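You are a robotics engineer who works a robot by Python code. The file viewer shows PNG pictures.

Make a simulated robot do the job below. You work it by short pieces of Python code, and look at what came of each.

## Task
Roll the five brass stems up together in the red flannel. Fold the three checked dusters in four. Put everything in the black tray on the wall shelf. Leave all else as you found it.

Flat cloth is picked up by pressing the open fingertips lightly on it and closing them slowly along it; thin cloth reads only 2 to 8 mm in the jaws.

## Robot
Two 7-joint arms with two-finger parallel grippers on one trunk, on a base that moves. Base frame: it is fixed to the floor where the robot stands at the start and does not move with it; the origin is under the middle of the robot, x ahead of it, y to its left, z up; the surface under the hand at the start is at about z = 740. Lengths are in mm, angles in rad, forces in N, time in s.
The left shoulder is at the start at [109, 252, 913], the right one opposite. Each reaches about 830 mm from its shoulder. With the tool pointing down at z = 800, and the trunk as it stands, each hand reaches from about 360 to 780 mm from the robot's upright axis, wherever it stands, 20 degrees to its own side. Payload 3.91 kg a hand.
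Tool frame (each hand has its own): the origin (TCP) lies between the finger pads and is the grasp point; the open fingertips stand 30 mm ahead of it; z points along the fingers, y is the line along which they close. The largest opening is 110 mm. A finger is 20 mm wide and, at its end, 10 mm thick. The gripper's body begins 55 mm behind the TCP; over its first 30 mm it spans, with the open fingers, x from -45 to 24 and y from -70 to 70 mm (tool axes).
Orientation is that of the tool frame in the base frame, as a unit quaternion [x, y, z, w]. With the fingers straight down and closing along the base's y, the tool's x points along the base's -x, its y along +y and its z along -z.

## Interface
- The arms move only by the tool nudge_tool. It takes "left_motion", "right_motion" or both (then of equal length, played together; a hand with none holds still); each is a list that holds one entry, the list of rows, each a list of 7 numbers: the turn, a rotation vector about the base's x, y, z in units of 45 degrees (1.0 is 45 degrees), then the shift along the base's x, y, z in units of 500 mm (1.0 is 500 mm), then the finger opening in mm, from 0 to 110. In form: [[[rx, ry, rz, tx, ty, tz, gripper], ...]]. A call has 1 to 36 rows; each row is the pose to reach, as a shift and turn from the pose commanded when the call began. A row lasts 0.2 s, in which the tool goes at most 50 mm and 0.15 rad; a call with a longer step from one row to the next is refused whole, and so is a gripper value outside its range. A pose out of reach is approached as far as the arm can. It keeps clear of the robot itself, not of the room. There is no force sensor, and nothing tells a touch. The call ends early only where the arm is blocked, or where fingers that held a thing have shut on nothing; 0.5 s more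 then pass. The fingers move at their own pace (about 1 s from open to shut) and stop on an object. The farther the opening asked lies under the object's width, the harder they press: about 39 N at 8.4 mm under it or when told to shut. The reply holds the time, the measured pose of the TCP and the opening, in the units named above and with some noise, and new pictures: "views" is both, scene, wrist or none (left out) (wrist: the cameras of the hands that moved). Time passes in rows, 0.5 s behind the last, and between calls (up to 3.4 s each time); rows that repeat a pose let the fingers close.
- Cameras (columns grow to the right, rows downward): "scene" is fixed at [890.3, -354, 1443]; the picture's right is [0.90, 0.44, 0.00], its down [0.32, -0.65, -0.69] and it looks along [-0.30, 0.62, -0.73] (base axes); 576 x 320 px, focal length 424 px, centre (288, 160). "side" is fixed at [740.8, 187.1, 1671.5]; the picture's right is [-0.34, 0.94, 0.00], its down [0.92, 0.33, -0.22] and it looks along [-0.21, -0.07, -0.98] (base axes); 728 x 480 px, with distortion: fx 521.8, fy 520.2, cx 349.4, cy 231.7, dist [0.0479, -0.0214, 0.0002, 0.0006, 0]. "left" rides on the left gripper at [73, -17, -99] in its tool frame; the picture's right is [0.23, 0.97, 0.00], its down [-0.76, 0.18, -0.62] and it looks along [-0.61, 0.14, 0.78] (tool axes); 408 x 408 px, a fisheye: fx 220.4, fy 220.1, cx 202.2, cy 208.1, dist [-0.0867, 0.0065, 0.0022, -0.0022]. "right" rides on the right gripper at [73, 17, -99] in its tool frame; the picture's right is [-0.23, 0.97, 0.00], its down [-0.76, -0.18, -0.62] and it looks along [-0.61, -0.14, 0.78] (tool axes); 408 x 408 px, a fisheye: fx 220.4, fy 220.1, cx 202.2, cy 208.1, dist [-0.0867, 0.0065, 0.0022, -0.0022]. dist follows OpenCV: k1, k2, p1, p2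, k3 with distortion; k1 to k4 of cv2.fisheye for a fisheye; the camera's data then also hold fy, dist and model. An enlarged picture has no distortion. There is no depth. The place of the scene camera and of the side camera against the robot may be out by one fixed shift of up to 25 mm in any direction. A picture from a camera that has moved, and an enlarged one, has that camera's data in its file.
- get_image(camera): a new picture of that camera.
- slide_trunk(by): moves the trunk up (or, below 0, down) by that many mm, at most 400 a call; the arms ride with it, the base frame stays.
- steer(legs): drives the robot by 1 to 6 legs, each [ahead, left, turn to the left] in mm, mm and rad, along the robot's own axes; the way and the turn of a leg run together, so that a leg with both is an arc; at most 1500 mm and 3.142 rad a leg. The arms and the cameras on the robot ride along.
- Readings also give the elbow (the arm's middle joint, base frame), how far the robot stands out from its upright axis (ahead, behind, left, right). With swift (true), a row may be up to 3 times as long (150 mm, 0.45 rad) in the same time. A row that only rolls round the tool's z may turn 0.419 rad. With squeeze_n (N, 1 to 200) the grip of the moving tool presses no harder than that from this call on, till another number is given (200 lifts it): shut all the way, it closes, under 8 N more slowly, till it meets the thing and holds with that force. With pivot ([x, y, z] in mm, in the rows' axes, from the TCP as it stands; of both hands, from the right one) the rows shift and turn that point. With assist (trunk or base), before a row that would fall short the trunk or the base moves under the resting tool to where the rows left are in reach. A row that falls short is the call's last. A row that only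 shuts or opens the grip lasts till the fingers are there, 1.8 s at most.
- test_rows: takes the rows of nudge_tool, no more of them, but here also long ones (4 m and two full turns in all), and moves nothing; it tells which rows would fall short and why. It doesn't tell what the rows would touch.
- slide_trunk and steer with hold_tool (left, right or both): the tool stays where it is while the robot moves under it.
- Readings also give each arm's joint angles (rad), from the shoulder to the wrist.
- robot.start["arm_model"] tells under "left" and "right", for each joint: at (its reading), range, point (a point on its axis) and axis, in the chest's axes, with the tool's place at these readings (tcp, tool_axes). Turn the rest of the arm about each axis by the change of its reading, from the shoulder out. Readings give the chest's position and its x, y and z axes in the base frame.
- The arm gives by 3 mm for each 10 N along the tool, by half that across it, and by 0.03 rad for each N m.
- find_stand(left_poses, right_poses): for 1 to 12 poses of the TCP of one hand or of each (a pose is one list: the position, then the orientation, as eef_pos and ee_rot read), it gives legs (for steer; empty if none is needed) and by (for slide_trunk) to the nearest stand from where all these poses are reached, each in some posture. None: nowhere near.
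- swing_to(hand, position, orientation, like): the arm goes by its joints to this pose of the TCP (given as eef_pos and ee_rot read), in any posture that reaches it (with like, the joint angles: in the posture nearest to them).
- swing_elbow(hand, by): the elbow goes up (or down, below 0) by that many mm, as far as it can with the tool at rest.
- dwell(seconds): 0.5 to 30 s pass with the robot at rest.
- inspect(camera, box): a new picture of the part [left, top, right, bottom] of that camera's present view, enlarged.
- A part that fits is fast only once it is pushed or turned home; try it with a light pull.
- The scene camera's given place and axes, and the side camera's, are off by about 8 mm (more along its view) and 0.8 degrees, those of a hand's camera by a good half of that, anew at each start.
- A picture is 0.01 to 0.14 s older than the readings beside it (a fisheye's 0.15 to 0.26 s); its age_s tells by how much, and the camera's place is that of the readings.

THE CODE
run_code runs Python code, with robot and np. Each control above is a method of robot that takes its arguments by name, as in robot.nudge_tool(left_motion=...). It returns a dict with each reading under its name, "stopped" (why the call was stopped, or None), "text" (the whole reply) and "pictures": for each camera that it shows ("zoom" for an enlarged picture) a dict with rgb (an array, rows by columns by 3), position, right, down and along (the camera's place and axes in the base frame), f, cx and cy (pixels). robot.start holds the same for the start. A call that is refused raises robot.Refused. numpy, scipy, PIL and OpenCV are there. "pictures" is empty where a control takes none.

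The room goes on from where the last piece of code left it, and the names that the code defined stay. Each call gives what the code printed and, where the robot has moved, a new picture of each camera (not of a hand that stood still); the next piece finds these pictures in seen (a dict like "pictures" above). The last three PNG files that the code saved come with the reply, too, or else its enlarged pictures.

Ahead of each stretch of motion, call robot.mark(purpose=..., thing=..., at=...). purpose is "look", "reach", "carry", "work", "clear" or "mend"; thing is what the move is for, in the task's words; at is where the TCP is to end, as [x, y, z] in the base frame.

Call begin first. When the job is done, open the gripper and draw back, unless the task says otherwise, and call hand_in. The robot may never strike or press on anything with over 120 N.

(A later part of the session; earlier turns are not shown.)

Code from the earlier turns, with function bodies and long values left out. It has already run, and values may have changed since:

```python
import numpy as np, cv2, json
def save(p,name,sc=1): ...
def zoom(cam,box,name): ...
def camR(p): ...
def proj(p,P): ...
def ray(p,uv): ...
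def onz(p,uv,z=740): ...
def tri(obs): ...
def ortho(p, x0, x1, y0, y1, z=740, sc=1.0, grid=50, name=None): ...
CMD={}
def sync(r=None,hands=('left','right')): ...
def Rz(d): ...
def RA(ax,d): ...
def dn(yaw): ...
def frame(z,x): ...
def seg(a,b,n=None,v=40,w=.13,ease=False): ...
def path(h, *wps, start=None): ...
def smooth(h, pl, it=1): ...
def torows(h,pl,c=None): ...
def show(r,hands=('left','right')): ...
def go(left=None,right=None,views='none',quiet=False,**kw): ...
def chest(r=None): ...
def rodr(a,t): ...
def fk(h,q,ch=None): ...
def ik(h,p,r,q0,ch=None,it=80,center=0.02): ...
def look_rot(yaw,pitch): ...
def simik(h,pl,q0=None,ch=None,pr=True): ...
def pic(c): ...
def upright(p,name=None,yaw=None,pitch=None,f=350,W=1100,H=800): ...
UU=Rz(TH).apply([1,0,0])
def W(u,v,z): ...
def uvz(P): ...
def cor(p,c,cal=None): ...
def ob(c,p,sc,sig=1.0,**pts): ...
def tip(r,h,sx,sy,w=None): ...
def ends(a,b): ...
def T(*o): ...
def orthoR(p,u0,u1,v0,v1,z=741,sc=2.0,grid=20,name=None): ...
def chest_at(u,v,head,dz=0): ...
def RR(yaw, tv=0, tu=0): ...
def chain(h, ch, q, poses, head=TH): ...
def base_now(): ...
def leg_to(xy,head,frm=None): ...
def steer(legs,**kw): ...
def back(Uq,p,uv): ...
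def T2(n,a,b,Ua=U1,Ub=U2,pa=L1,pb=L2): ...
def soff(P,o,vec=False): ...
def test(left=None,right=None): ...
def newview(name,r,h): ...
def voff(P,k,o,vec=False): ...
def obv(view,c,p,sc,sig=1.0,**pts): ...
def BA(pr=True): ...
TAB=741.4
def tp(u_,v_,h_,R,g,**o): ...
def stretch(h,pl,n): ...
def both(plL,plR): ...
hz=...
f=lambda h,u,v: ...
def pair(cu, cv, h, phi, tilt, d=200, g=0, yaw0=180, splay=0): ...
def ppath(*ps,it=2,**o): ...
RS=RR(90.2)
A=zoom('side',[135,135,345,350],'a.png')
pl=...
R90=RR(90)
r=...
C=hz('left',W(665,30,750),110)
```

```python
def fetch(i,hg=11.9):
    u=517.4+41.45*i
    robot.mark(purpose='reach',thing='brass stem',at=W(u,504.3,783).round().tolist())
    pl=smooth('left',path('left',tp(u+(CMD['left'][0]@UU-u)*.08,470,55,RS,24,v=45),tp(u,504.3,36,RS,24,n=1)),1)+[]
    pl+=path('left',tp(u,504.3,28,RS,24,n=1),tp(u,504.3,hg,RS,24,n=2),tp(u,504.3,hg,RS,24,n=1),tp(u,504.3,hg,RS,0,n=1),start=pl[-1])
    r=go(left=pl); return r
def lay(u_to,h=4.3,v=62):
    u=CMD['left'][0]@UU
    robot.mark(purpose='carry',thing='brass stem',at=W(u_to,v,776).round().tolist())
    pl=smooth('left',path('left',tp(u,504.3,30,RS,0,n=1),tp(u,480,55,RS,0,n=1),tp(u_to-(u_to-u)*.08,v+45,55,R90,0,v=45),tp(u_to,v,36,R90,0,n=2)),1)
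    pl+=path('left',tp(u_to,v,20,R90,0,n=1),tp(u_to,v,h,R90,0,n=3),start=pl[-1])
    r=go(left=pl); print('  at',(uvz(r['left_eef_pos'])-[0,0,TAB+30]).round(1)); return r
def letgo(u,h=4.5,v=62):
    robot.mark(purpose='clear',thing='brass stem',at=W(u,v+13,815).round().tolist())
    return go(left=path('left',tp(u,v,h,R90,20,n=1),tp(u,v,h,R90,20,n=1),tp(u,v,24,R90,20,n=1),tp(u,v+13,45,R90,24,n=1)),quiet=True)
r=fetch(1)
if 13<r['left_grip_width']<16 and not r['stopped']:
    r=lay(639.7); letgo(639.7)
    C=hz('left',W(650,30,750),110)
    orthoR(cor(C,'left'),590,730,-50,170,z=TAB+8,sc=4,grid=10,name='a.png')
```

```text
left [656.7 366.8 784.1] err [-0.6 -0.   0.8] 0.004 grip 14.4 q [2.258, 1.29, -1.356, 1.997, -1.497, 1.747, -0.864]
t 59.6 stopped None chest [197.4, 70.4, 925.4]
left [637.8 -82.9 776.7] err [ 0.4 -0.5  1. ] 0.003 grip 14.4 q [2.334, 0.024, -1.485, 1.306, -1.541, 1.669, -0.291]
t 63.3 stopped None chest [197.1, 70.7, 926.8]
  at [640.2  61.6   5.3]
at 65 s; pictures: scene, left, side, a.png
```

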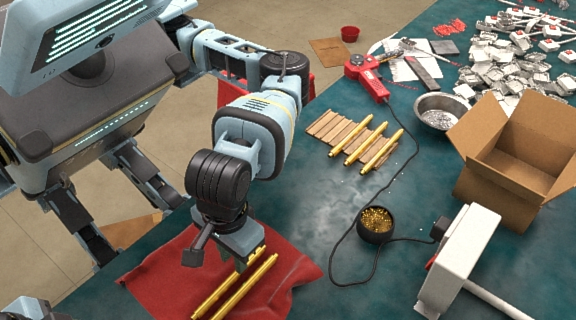

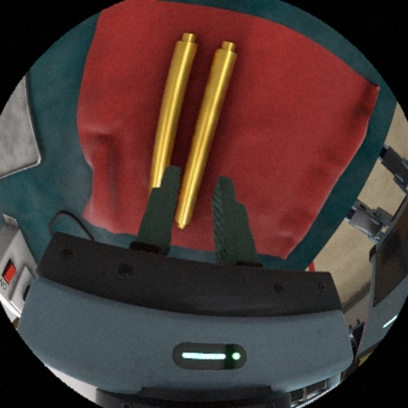

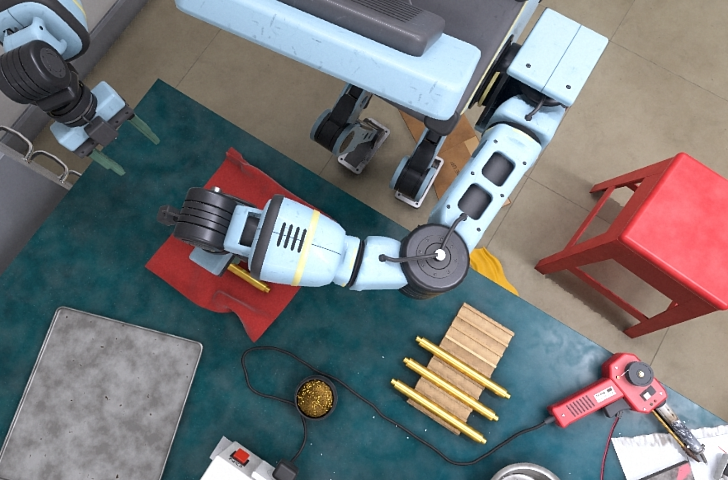

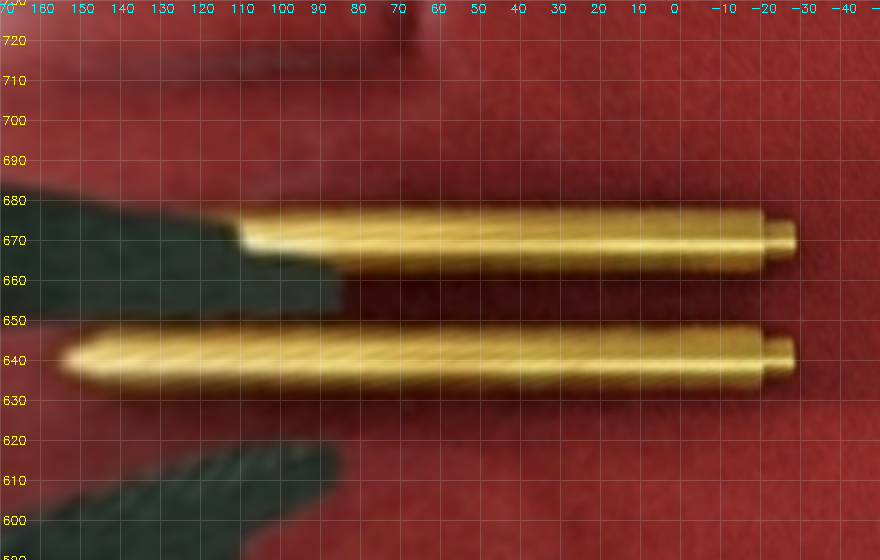

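```python
r=fetch(2)
if 13<r['left_grip_width']<16 and not r['stopped']:
    r=lay(610.3)
    robot.mark(purpose='work',thing='brass stems',at=W(640.3,62,774).round().tolist())
    pl=path('left',tp(610.3,62,4.5,R90,20,n=1),tp(610.3,62,4.5,R90,20,n=1),tp(610.3,62,22,R90,20,n=1),tp(625,62,30,R90,55,n=2),tp(640.3,62,24,R90,84,n=2),tp(640.3,62,22,R90,84,n=1),tp(640.3,62,3,R90,84,n=2))
    r=go(left=pl)
    pl=path('left',tp(640.3,62,3.6,R90,58,n=5))
    r=go(left=pl)
    C=hz('left',W(640,20,750),110,'b.png',2)
    orthoR(cor(C,'left'),570,710,-50,170,z=TAB+8,sc=4,grid=10,name='a.png')
```

```text
left [698.2 357.8 784. ] err [0.5 0.2 0.7] 0.004 grip 14.4 q [2.276, 1.183, -1.386, 1.831, -1.52, 1.745, -0.925]
t 68.4 stopped None chest [197.1, 70.7, 926.6]
left [608.7 -76.3 776.8] err [-0.  -0.5  1.1] 0.005 grip 14.4 q [2.334, 0.058, -1.484, 1.442, -1.527, 1.667, -0.185]
t 72.2 stopped None chest [197.1, 70.8, 926.6]
  at [610.4  61.5   5.4]
left [638.  -83.2 774.7] err [ 0.  -0.7  0.3] 0.004 grip 83.7 q [2.344, 0.026, -1.504, 1.304, -1.522, 1.653, -0.291]
t 75.0 stopped None chest [197.2, 70.7, 926.3]
left [638.  -83.1 775.2] err [ 0.  -0.6  0.2] 0.004 grip 57.9 q [2.346, 0.026, -1.504, 1.304, -1.522, 1.653, -0.291]
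t 77.2 stopped None chest [197.2, 70.7, 926.3]
at 77 s; pictures: scene, left, side, b.png, a.png
```

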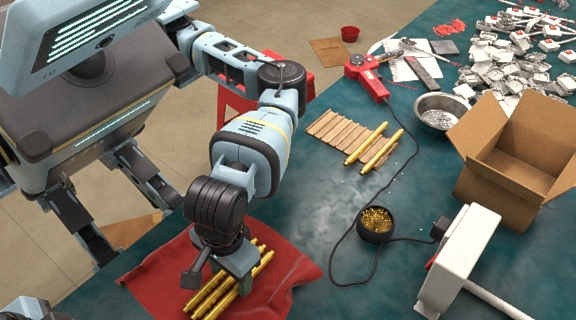

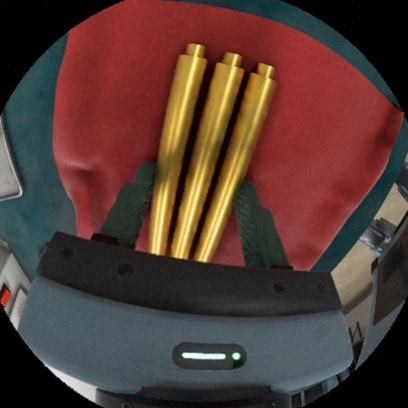

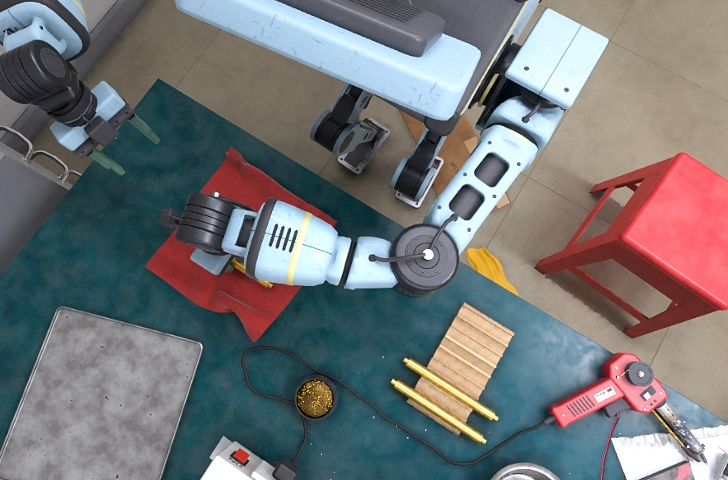

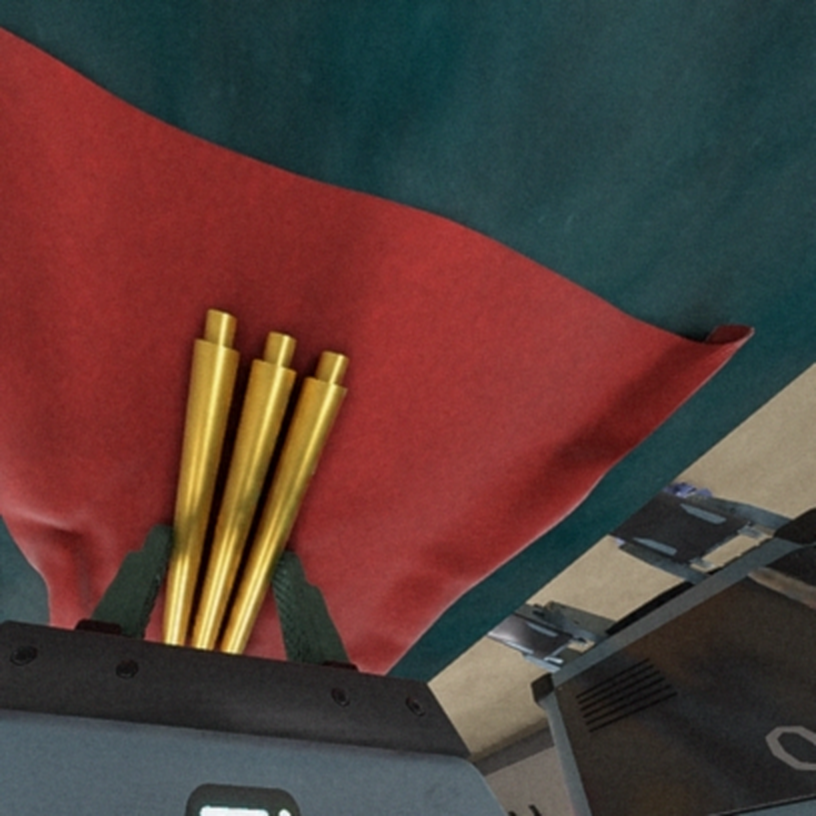

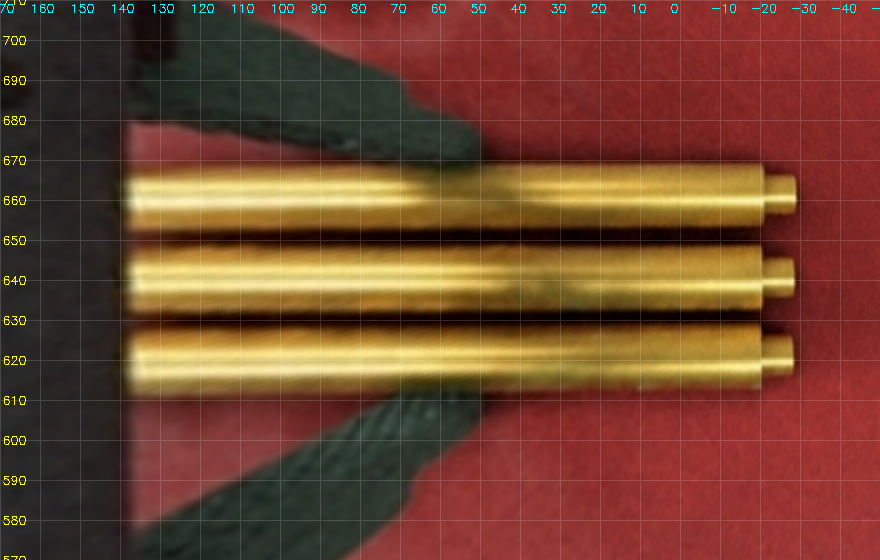

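```python
r=go(left=path('left',tp(640.3,62,3.6,R90,44.5,n=3)))
robot.mark(purpose='clear',thing='brass stems',at=W(640,75,815).round().tolist())
r=go(left=path('left',tp(640.3,62,3.6,R90,54,n=1),tp(640.3,62,24,R90,54,n=1),tp(640,75,45,R90,54,n=1)))
C=hz('left',W(640,20,750),110)
orthoR(cor(C,'left'),570,710,-50,170,z=TAB+8,sc=4,grid=10,name='a.png')
```

```text
left [638.  -83.1 775.2] err [ 0.  -0.6  0.2] 0.004 grip 46.2 q [2.346, 0.026, -1.504, 1.304, -1.522, 1.653, -0.291]
t 78.4 stopped None chest [197.2, 70.7, 926.3]
left [640.8 -69.9 816.3] err [ 0.2 -0.1 -0.1] 0.004 grip 54.0 q [2.405, 0.056, -1.459, 1.318, -1.477, 1.716, -0.298]
t 79.7 stopped None chest [197.3, 70.6, 926.3]
at 80 s; pictures: scene, left, side, a.png
```

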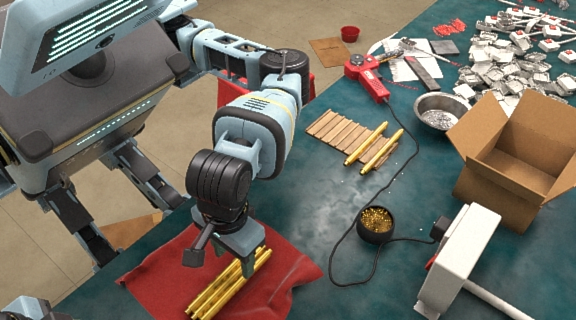

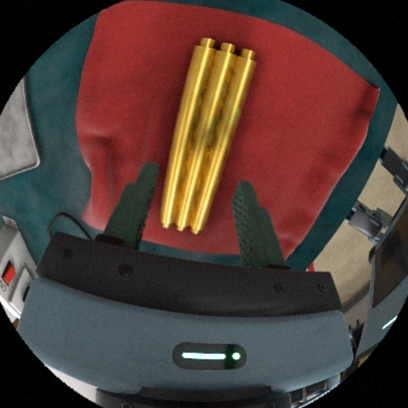

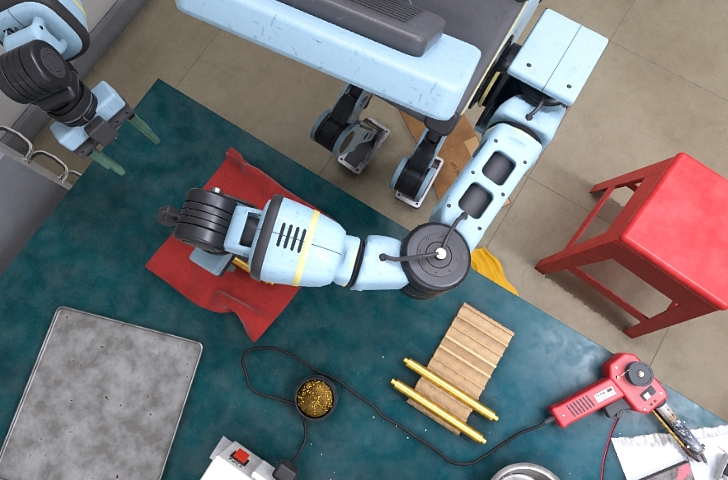

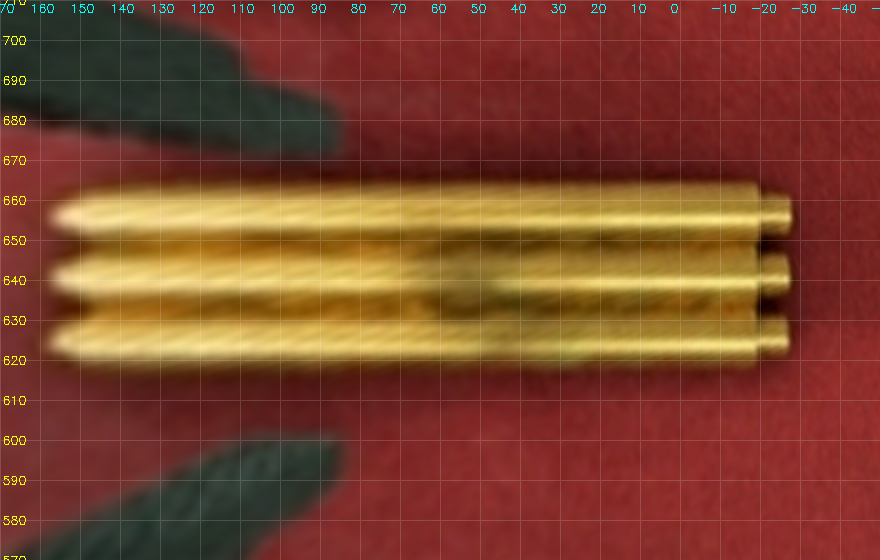

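```python
r=fetch(3)
if 13<r['left_grip_width']<16 and not r['stopped']:
    r=lay(594); letgo(594)
    r=fetch(4)
    if 13<r['left_grip_width']<16 and not r['stopped']:
        r=lay(564.5)
        C=hz('left',W(600,20,750),120)
        orthoR(cor(C,'left'),530,690,-50,170,z=TAB+8,sc=4,grid=10,name='a.png')
```

```text
left [737.7 347.9 784.3] err [-0.4 -0.4  1. ] 0.005 grip 14.4 q [2.313, 1.08, -1.438, 1.663, -1.538, 1.728, -0.99]
t 83.2 stopped None chest [197.1, 70.5, 926.0]
left [592.7 -72.9 776.3] err [-0.1 -0.7  0.6] 0.004 grip 14.4 q [2.342, 0.072, -1.491, 1.508, -1.508, 1.656, -0.134]
t 86.9 stopped None chest [197.2, 70.6, 926.2]
  at [594.   61.3   4.9]
left [778.9 338.9 784.5] err [ 0.4 -0.1  1.2] 0.005 grip 14.4 q [2.32, 0.963, -1.445, 1.466, -1.566, 1.73, -1.072]
t 92.0 stopped None chest [197.4, 70.6, 925.2]
left [563.9 -66.2 776.5] err [-0.2 -0.6  0.8] 0.004 grip 14.4 q [2.356, 0.086, -1.501, 1.616, -1.485, 1.646, -0.04]
t 95.7 stopped None chest [197.5, 70.7, 926.1]
  at [564.4  61.4   5.1]
at 96 s; pictures: scene, left, side, a.png
```

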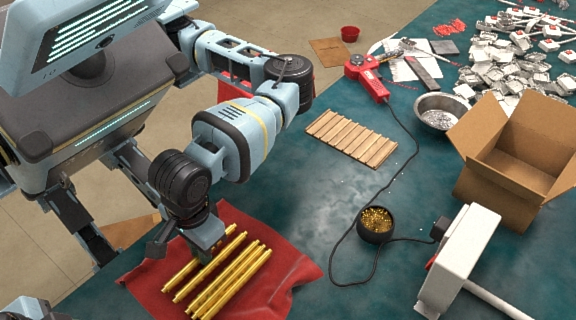

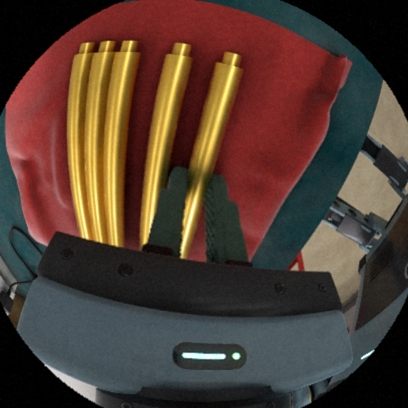

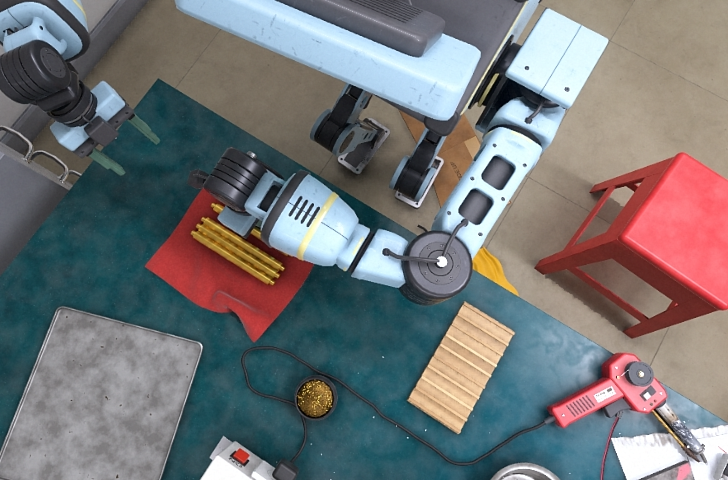

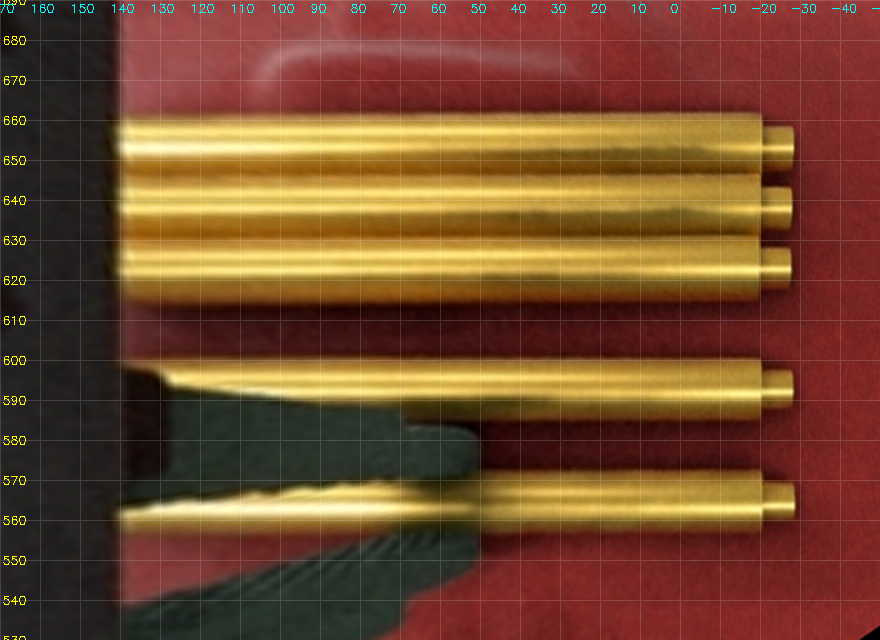

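```python
robot.mark(purpose='reach',thing='brass stems',at=W(578.7,62,775).round().tolist())
pl=path('left',tp(564.5,62,4.5,R90,20,n=1),tp(564.5,62,4.5,R90,20,n=1),tp(564.5,62,22,R90,20,n=1),tp(572,62,27,R90,40,n=1),tp(578.7,62,23,R90,49.5,n=1),tp(578.7,62,21,R90,49.5,n=1),tp(578.7,62,3,R90,49.5,n=3),tp(578.7,62,3.4,R90,31,n=4),tp(578.7,62,3.4,R90,20,n=1))
r=go(left=pl)
if 28<r['left_grip_width']<33:
    robot.mark(purpose='carry',thing='brass stems',at=W(640,62,800).round().tolist())
    r=go(left=smooth('left',path('left',tp(578.7,62,30,R90,20,n=2),tp(610,62,38,R90,20,n=1),tp(639.5,62,29,R90,20,n=2)),1))
C=hz('left',W(640,-10,750),55,'b.png',2); Cp=C
orthoR(cor(C,'left'),600,680,-50,30,z=TAB+8,sc=8,grid=10,name='a.png')
```

```text
left [577.8 -69.1 774.7] err [-0.1 -0.3 -0.1] 0.004 grip 29.7 q [2.349, 0.084, -1.501, 1.573, -1.499, 1.642, -0.082]
t 104.0 stopped None chest [197.6, 70.7, 926.1]
left [636.8 -83.4 800.4] err [-0.4 -1.1  0. ] 0.004 grip 29.7 q [2.384, 0.023, -1.48, 1.293, -1.492, 1.686, -0.297]
t 106.2 stopped None chest [197.6, 70.6, 926.0]
at 107 s; pictures: scene, left, side, b.png, a.png
```

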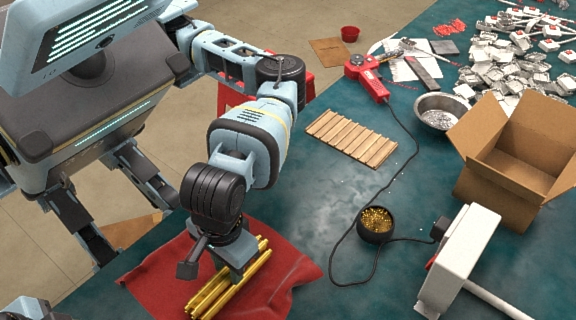

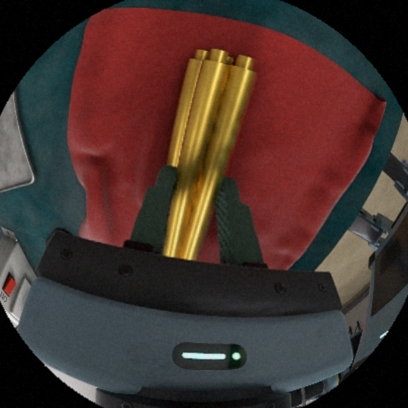

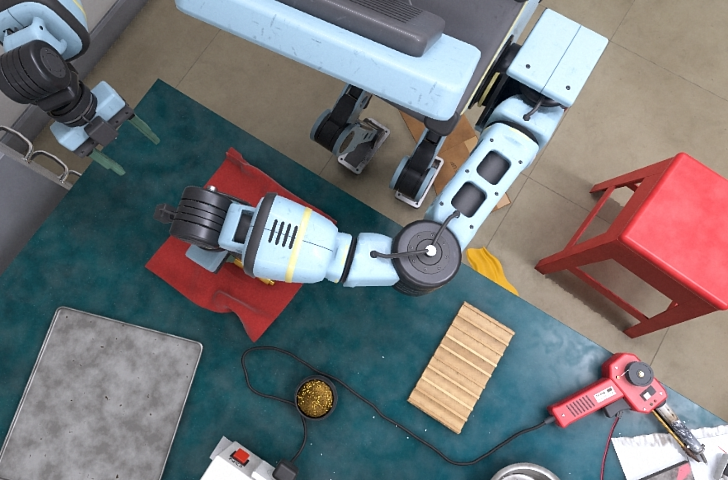

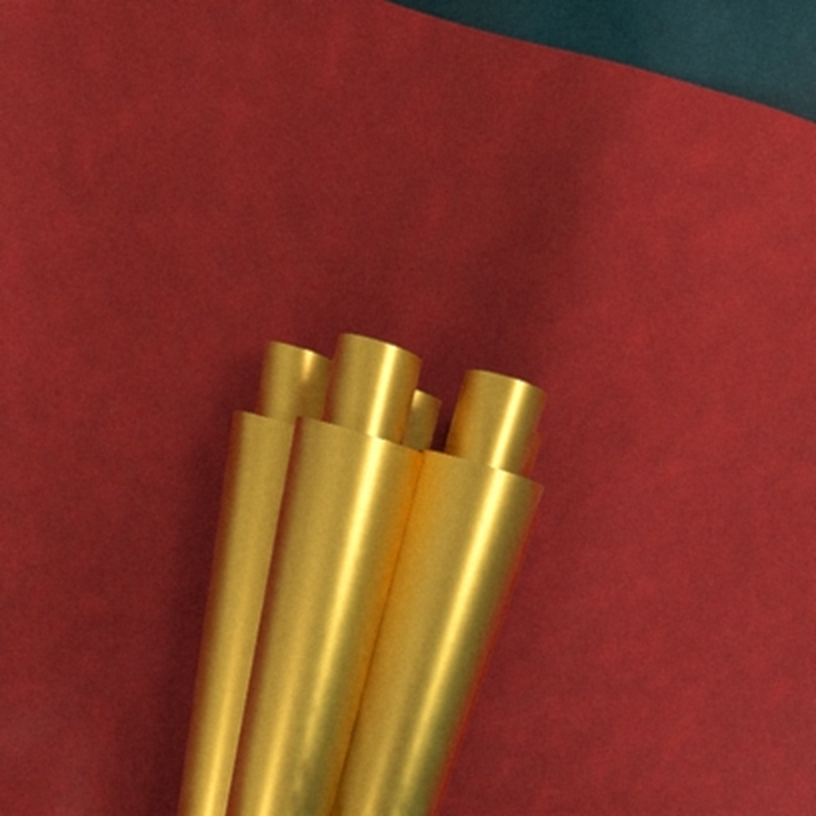

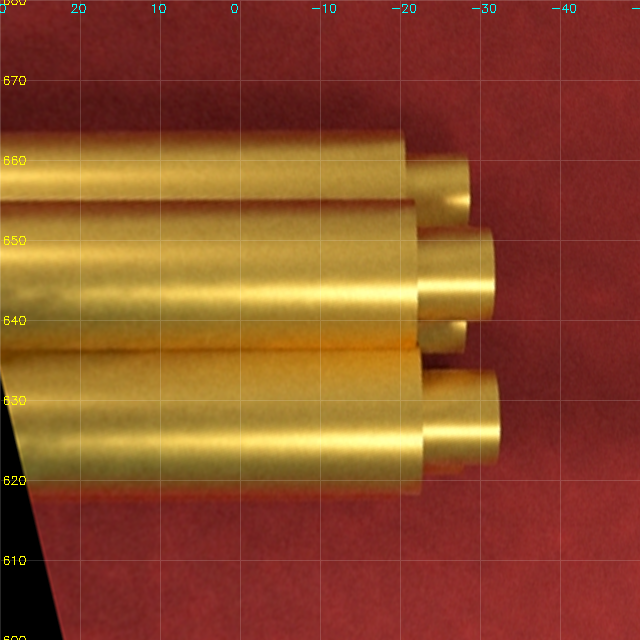

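```python
r=go(left=path('left',tp(640.6,62,21,R90,20,n=1),tp(640.6,62,15.6,R90,20,n=3)))
print((uvz(r['left_eef_pos'])-[0,0,TAB+30]).round(1))
C=hz('left',W(640,-10,750),55,'b.png',2)
orthoR(cor(C,'left'),600,680,-50,30,z=TAB+8,sc=8,grid=10,name='a.png')
B=zoom('scene',[170,280,230,320],'c.png'); save(B,'c.png',1.5)
```

```text
left [638.1 -82.9 787.6] err [-0.2 -0.3  0.6] 0.004 grip 29.7 q [2.365, 0.026, -1.492, 1.3, -1.508, 1.667, -0.295]
t 110.5 stopped None chest [197.4, 70.7, 926.1]
[640.5  61.6  16.2]
at 112 s; pictures: scene, left, side, b.png, a.png, c.png
```

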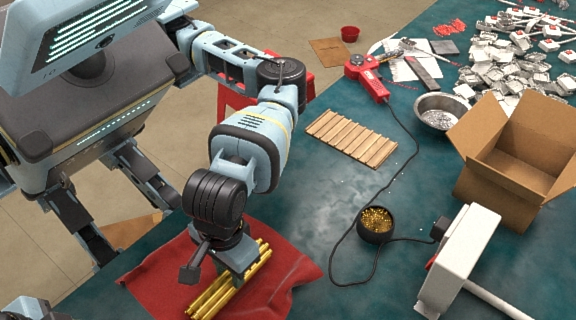

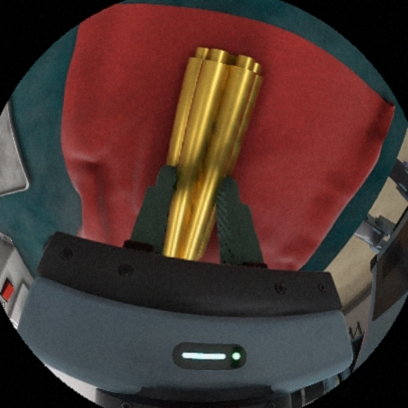

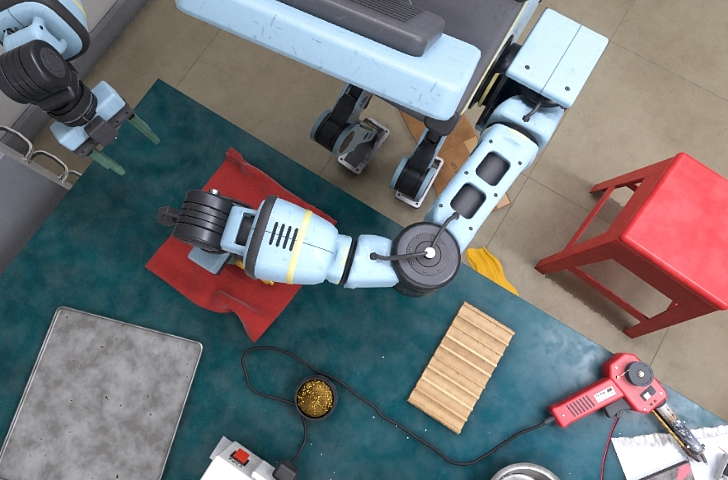

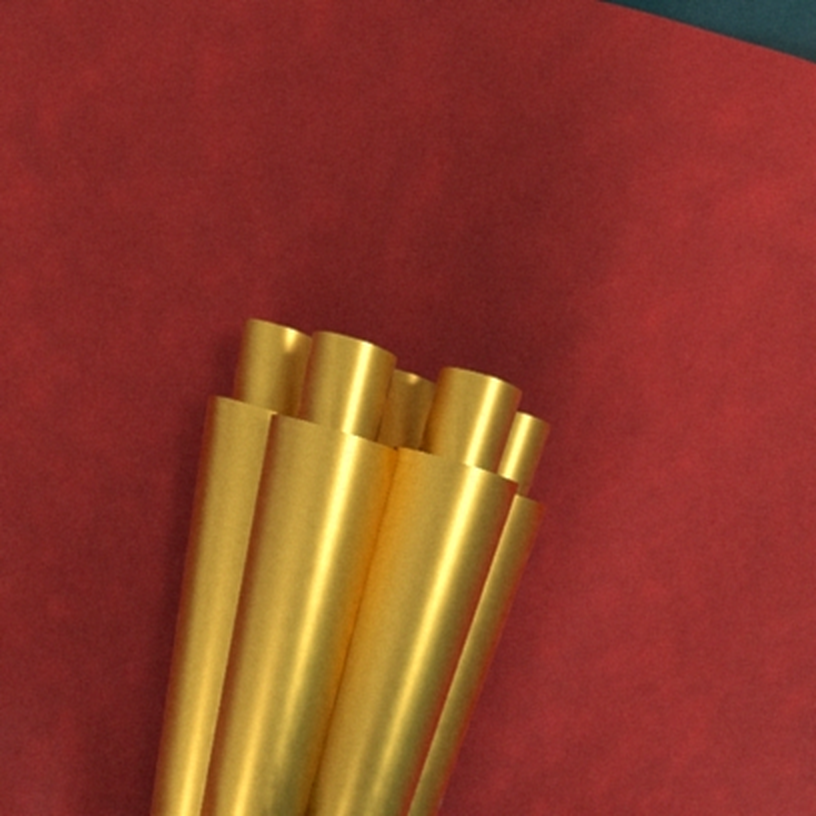

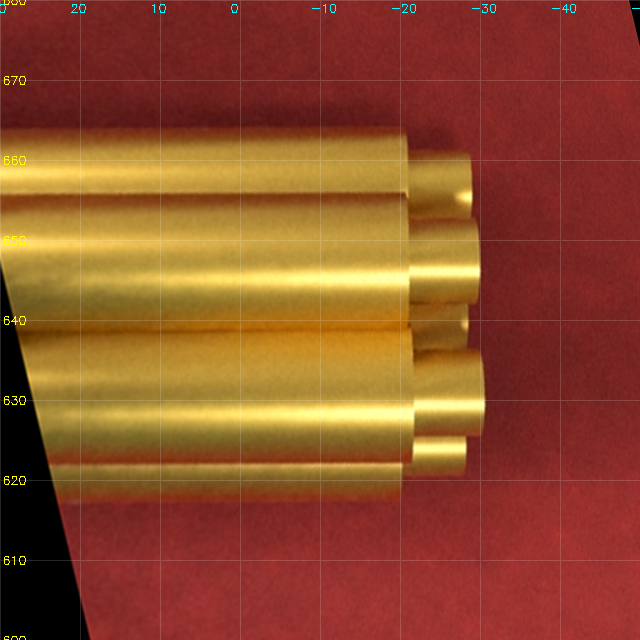

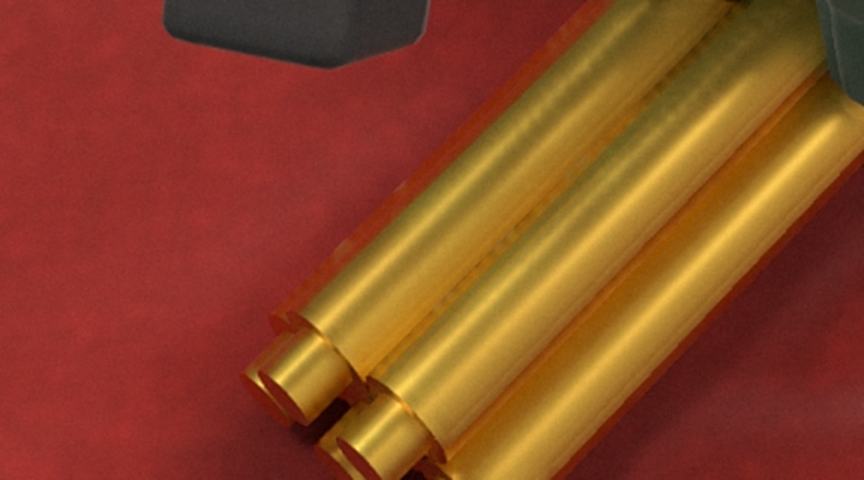

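```python
pl=smooth('right',path('right',tp(540,-70,45,RR(30,14),100),tp(538,55,22,RR(0,17),100)),1)+[]
pl+=path('right',tp(540,58,6,RR(0,17),100,n=1),start=pl[-1])
t=test(right=pl)
if 'every row' in t['text']:
    robot.mark(purpose='work',thing='brass stems',at=pl[-1][0].round().tolist())
    r=go(right=pl)
    if not r['stopped']:
        robot.mark(purpose='clear',thing='brass stems',at=W(640,75,820).round().tolist())
        r=go(left=path('left',tp(640.6,62,16.6,R90,20,n=1),tp(640.6,62,16.6,R90,35,n=1),tp(640.6,62,16.6,R90,35,n=1),tp(640.6,62,36,R90,35,n=2),tp(644,72,52,R90,35,n=1)))
        C=hz('left',W(640,20,750),110)
        orthoR(cor(C,'left'),570,710,-50,170,z=TAB+8,sc=4,grid=10,name='a.png')
```

```text
13 rows: every row is in reach
right [530.5 -61.3 775.9] err [-0.3  0.8 -0.2] 0.005 grip 99.9 q [2.379, 0.426, -1.52, 2.187, 1.408, -1.653, 1.754]
t 117.6 stopped None chest [197.2, 70.9, 926.4]
left [643.9 -74.2 823.2] err [ 0.1 -0.6 -0.2] 0.002 grip 34.5 q [2.417, 0.037, -1.457, 1.274, -1.47, 1.726, -0.323]
t 119.4 stopped None chest [197.5, 70.7, 926.3]
at 119 s; pictures: scene, right, left, side, a.png
```

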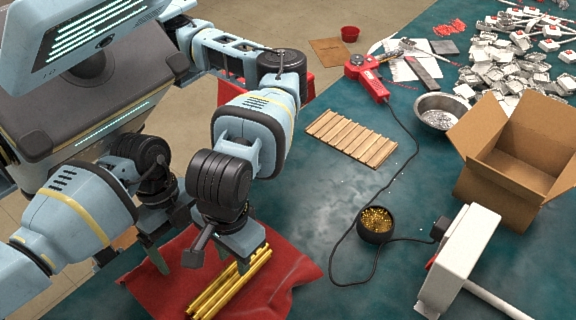

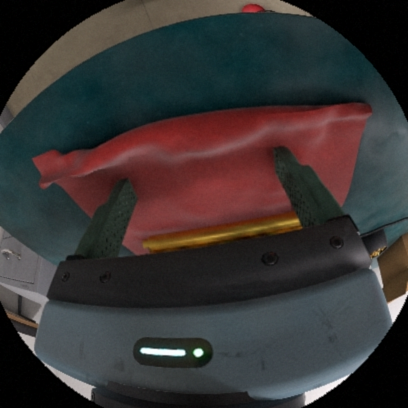

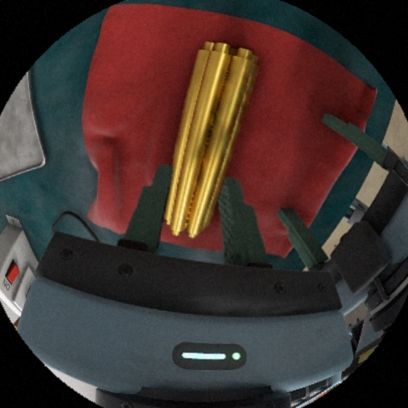

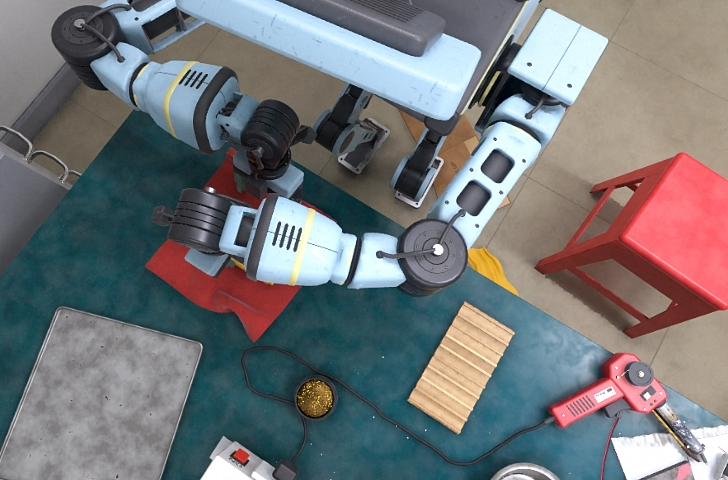

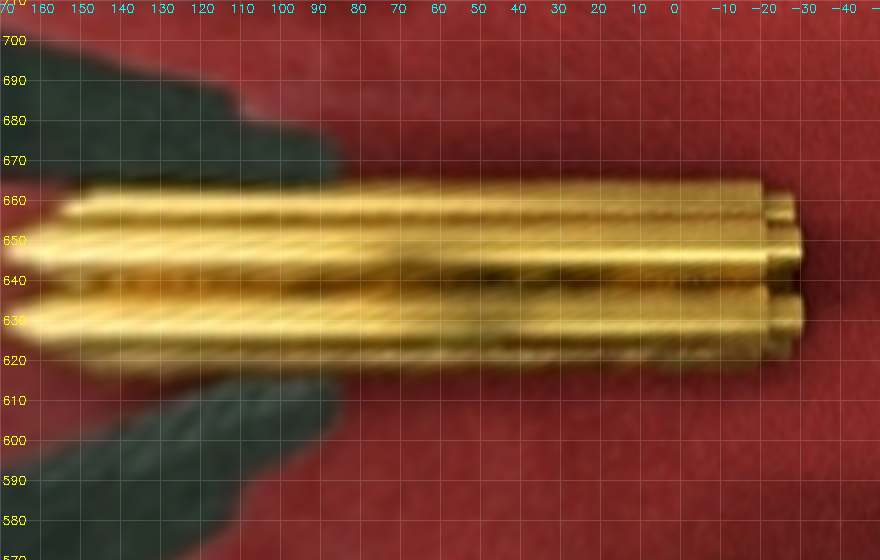

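```python
R0=RR(0)
plL=smooth('left',path('left',tp(680,150,65,RR(50),32),tp(734,153,35,R0,30)),1)
plR=smooth('right',path('right',tp(545,20,50,RR(0,14),80,n=2),tp(620,-50,62,RR(0,8),50),tp(739,-36,35,R0,30)),1)
bb=both(plL,plR); t=test(**bb)
if 'every row' in t['text']:
    robot.mark(purpose='reach',thing='red flannel',at=plL[-1][0].round().tolist())
    r=go(**bb)
    a=orthoR(cor(hz('left',W(720,150,742),90),'left'),640,790,80,220,z=TAB+1,sc=4,grid=10)
    b=orthoR(cor(hz('right',W(720,-36,742),90),'right'),640,790,-100,40,z=TAB+1,sc=4,grid=10)
    save(np.hstack([a,b]),'a.png')
```

```text
13 rows: every row is in reach
left [749.2 -15.4 806.4] err [-0.4 -0.7  0. ] 0.004 grip 31.5 q [2.375, 0.106, -1.464, 1.011, -1.548, 1.719, -2.241]
right [ 711.9 -199.8  806.6] err [-0.4  0.3  0.2] 0.004 grip 29.7 q [2.361, 0.393, -1.452, 1.203, 1.593, -1.744, 0.822]
t 122.4 stopped None chest [197.4, 70.8, 926.2]
at 122 s; pictures: scene, right, left, side, a.png
```

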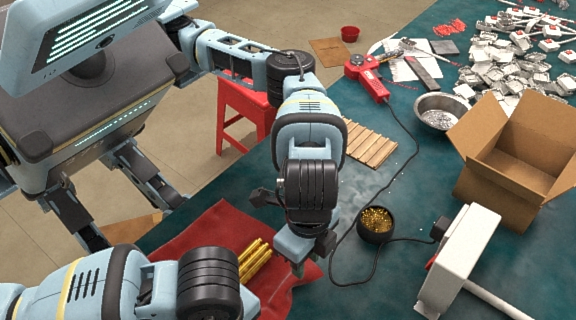

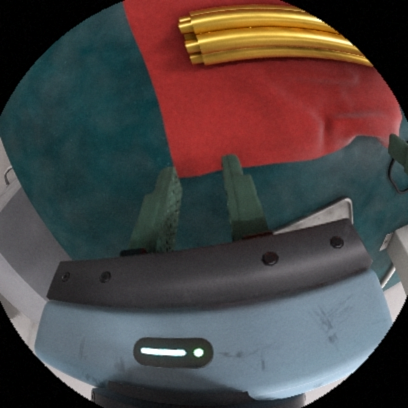

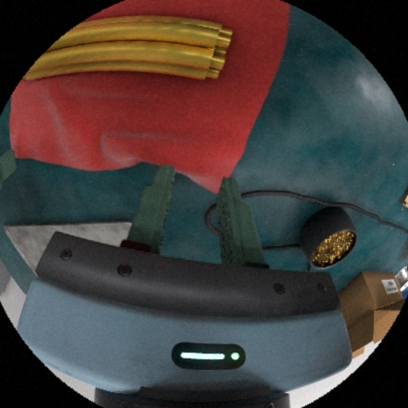

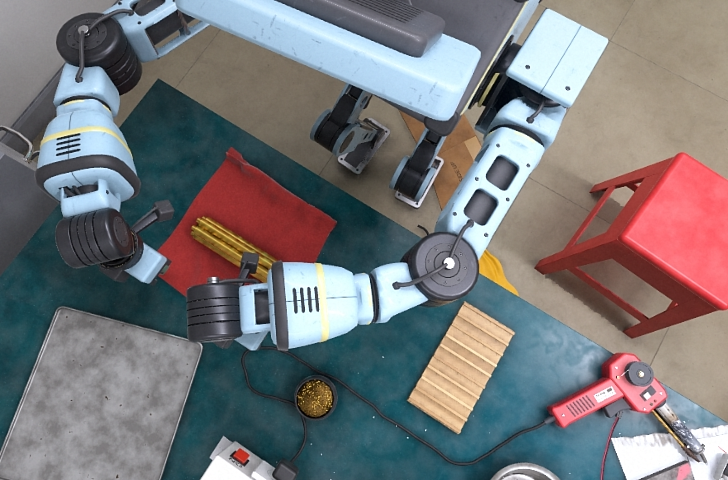

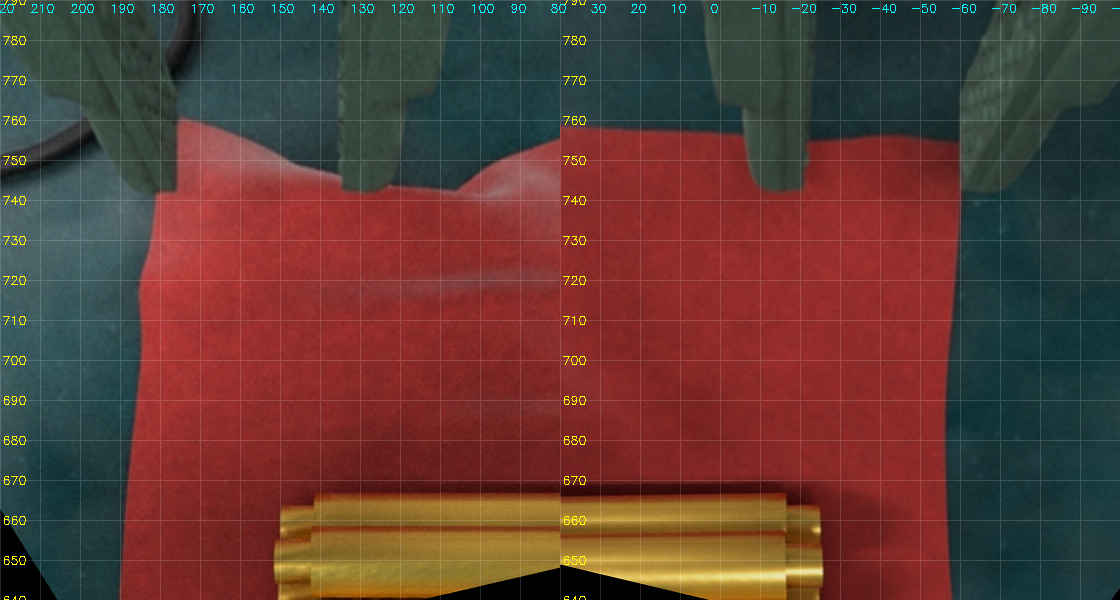

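```python
robot.mark(purpose='reach',thing='red flannel',at=W(739,155,770).round().tolist())
f=lambda h,u,v: path(h,tp(u,v,8,R0,30,n=1),tp(u,v,-1.5,R0,30,n=2))
r=go(left=f('left',739,155),right=f('right',744,-34))
f=lambda h,u,v: path(h,tp(u,v,-1.4,R0,12,n=3),tp(u,v,-1.2,R0,0,n=1))
r=go(left=f('left',739,155),right=f('right',744,-34))
robot.mark(purpose='work',thing='red flannel',at=W(728,155,805).round().tolist())
r=go(left=path('left',tp(728,155,35,RR(0,-5),0,n=3)),right=path('right',tp(732,-34,35,RR(0,-5),0,n=3)))
save(np.hstack([pic('left')['rgb'],pic('right')['rgb']]),'a.png',1.6)
```

```text
left [753.9 -15.4 772.7] err [-1.1 -1.5  2.8] 0.01 grip 27.9 q [2.325, 0.113, -1.485, 1.014, -1.574, 1.665, -2.246]
right [ 717.5 -198.9  771.4] err [-0.1  0.3  1.5] 0.003 grip 29.7 q [2.325, 0.391, -1.497, 1.199, 1.58, -1.67, 0.817]
t 123.6 stopped None chest [197.1, 70.7, 925.6]
left [753.1 -17.3 772.8] err [-1.9 -3.4  2.6] 0.013 grip 3.6 q [2.327, 0.106, -1.485, 1.007, -1.573, 1.665, -2.251]
right [ 717.5 -196.   771.7] err [-0.1  3.2  1.5] 0.01 grip 2.4 q [2.321, 0.389, -1.492, 1.199, 1.583, -1.669, 0.819]
t 130.0 stopped None chest [196.9, 70.9, 925.6]
left [745.9 -14.7 805.4] err [-0.9 -2.7 -0.9] 0.007 grip 1.8 q [2.372, 0.07, -1.452, 0.913, -1.501, 1.78, -2.285]
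right [ 708.2 -194.7  805.8] err [-0.3  2.4 -0.5] 0.005 grip 2.4 q [2.365, 0.356, -1.457, 1.127, 1.653, -1.796, 0.796]
t 131.1 stopped None chest [197.7, 70.7, 925.5]
at 131 s; pictures: scene, right, left, side, a.png
```

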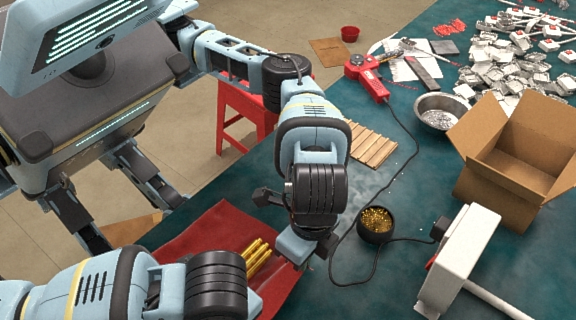

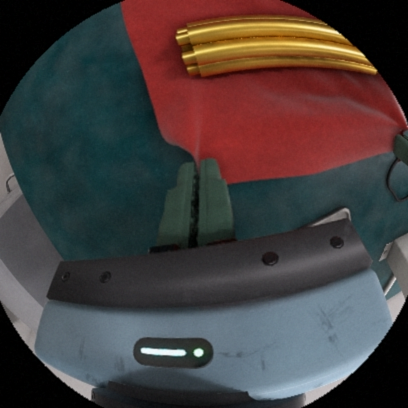

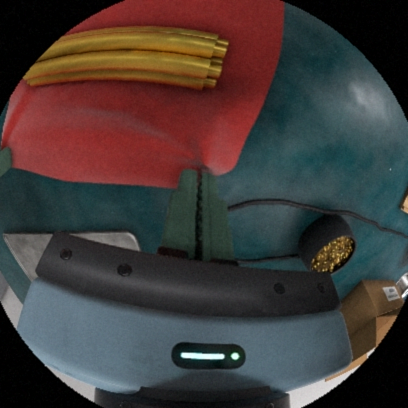

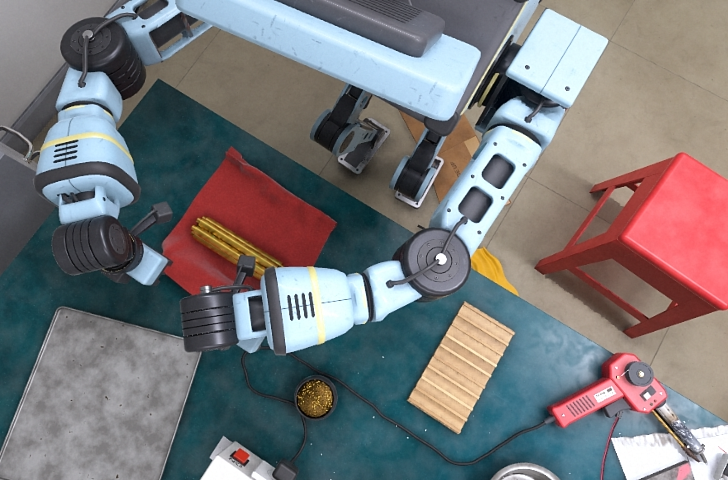

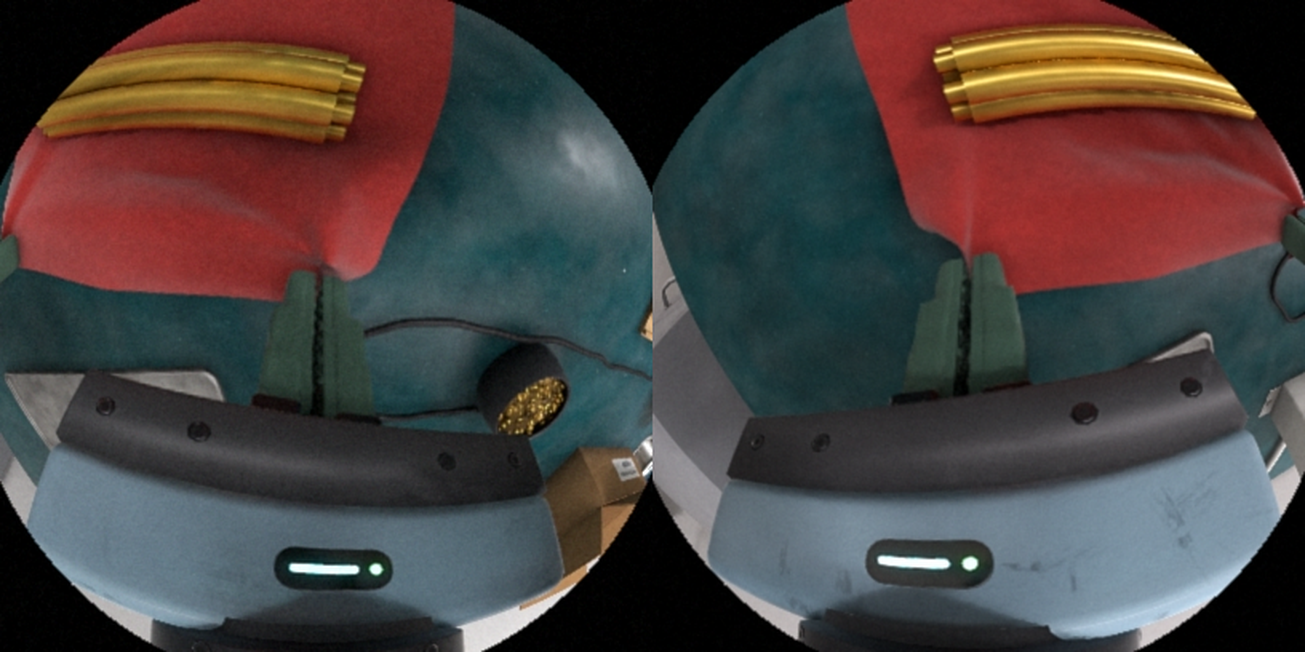

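```python
def cp(u_,v_,h_,R,g,pt=(10,0,30),**o): return (W(u_,v_,TAB+h_)-R.apply(pt),R,g,o)
arc=[(712,46,18),(692,62,38),(667,68,56),(638,61,66),(622,47,62),(616,32,56)]
plL=path('left',*[cp(u,151,h,RR(0,t),0,n=3) for u,h,t in arc]); plR=path('right',*[cp(u-.5,-30.5,h,RR(0,t),0,n=3) for u,h,t in arc])
t=test(left=plL,right=plR)
if 'every row' in t['text']:
    robot.mark(purpose='work',thing='red flannel',at=plL[-1][0].round().tolist())
    r=go(left=plL,right=plR)
    B=zoom('scene',[150,210,310,320],'b.png'); save(B,'b.png',2)
    A=zoom('side',[165,180,315,320],'a.png'); orthoR(cor(A,'side'),540,720,-90,220,z=TAB+25,sc=3.5,name='a.png')
```

```text
18 rows: every row is in reach
left [615.   13.4 798.1] err [-0.4 -0.6 -0.4] 0.004 grip 1.8 q [2.48, 0.318, -1.775, 2.258, -2.421, 1.709, -1.194]
right [ 574.1 -162.4  798.2] err [-0.3  0.4 -0.3] 0.007 grip 2.1 q [2.318, 0.735, -1.648, 2.475, 0.581, -1.679, 1.714]
t 135.1 stopped None chest [197.5, 70.8, 925.9]
at 135 s; pictures: scene, right, left, side, b.png, a.png
```

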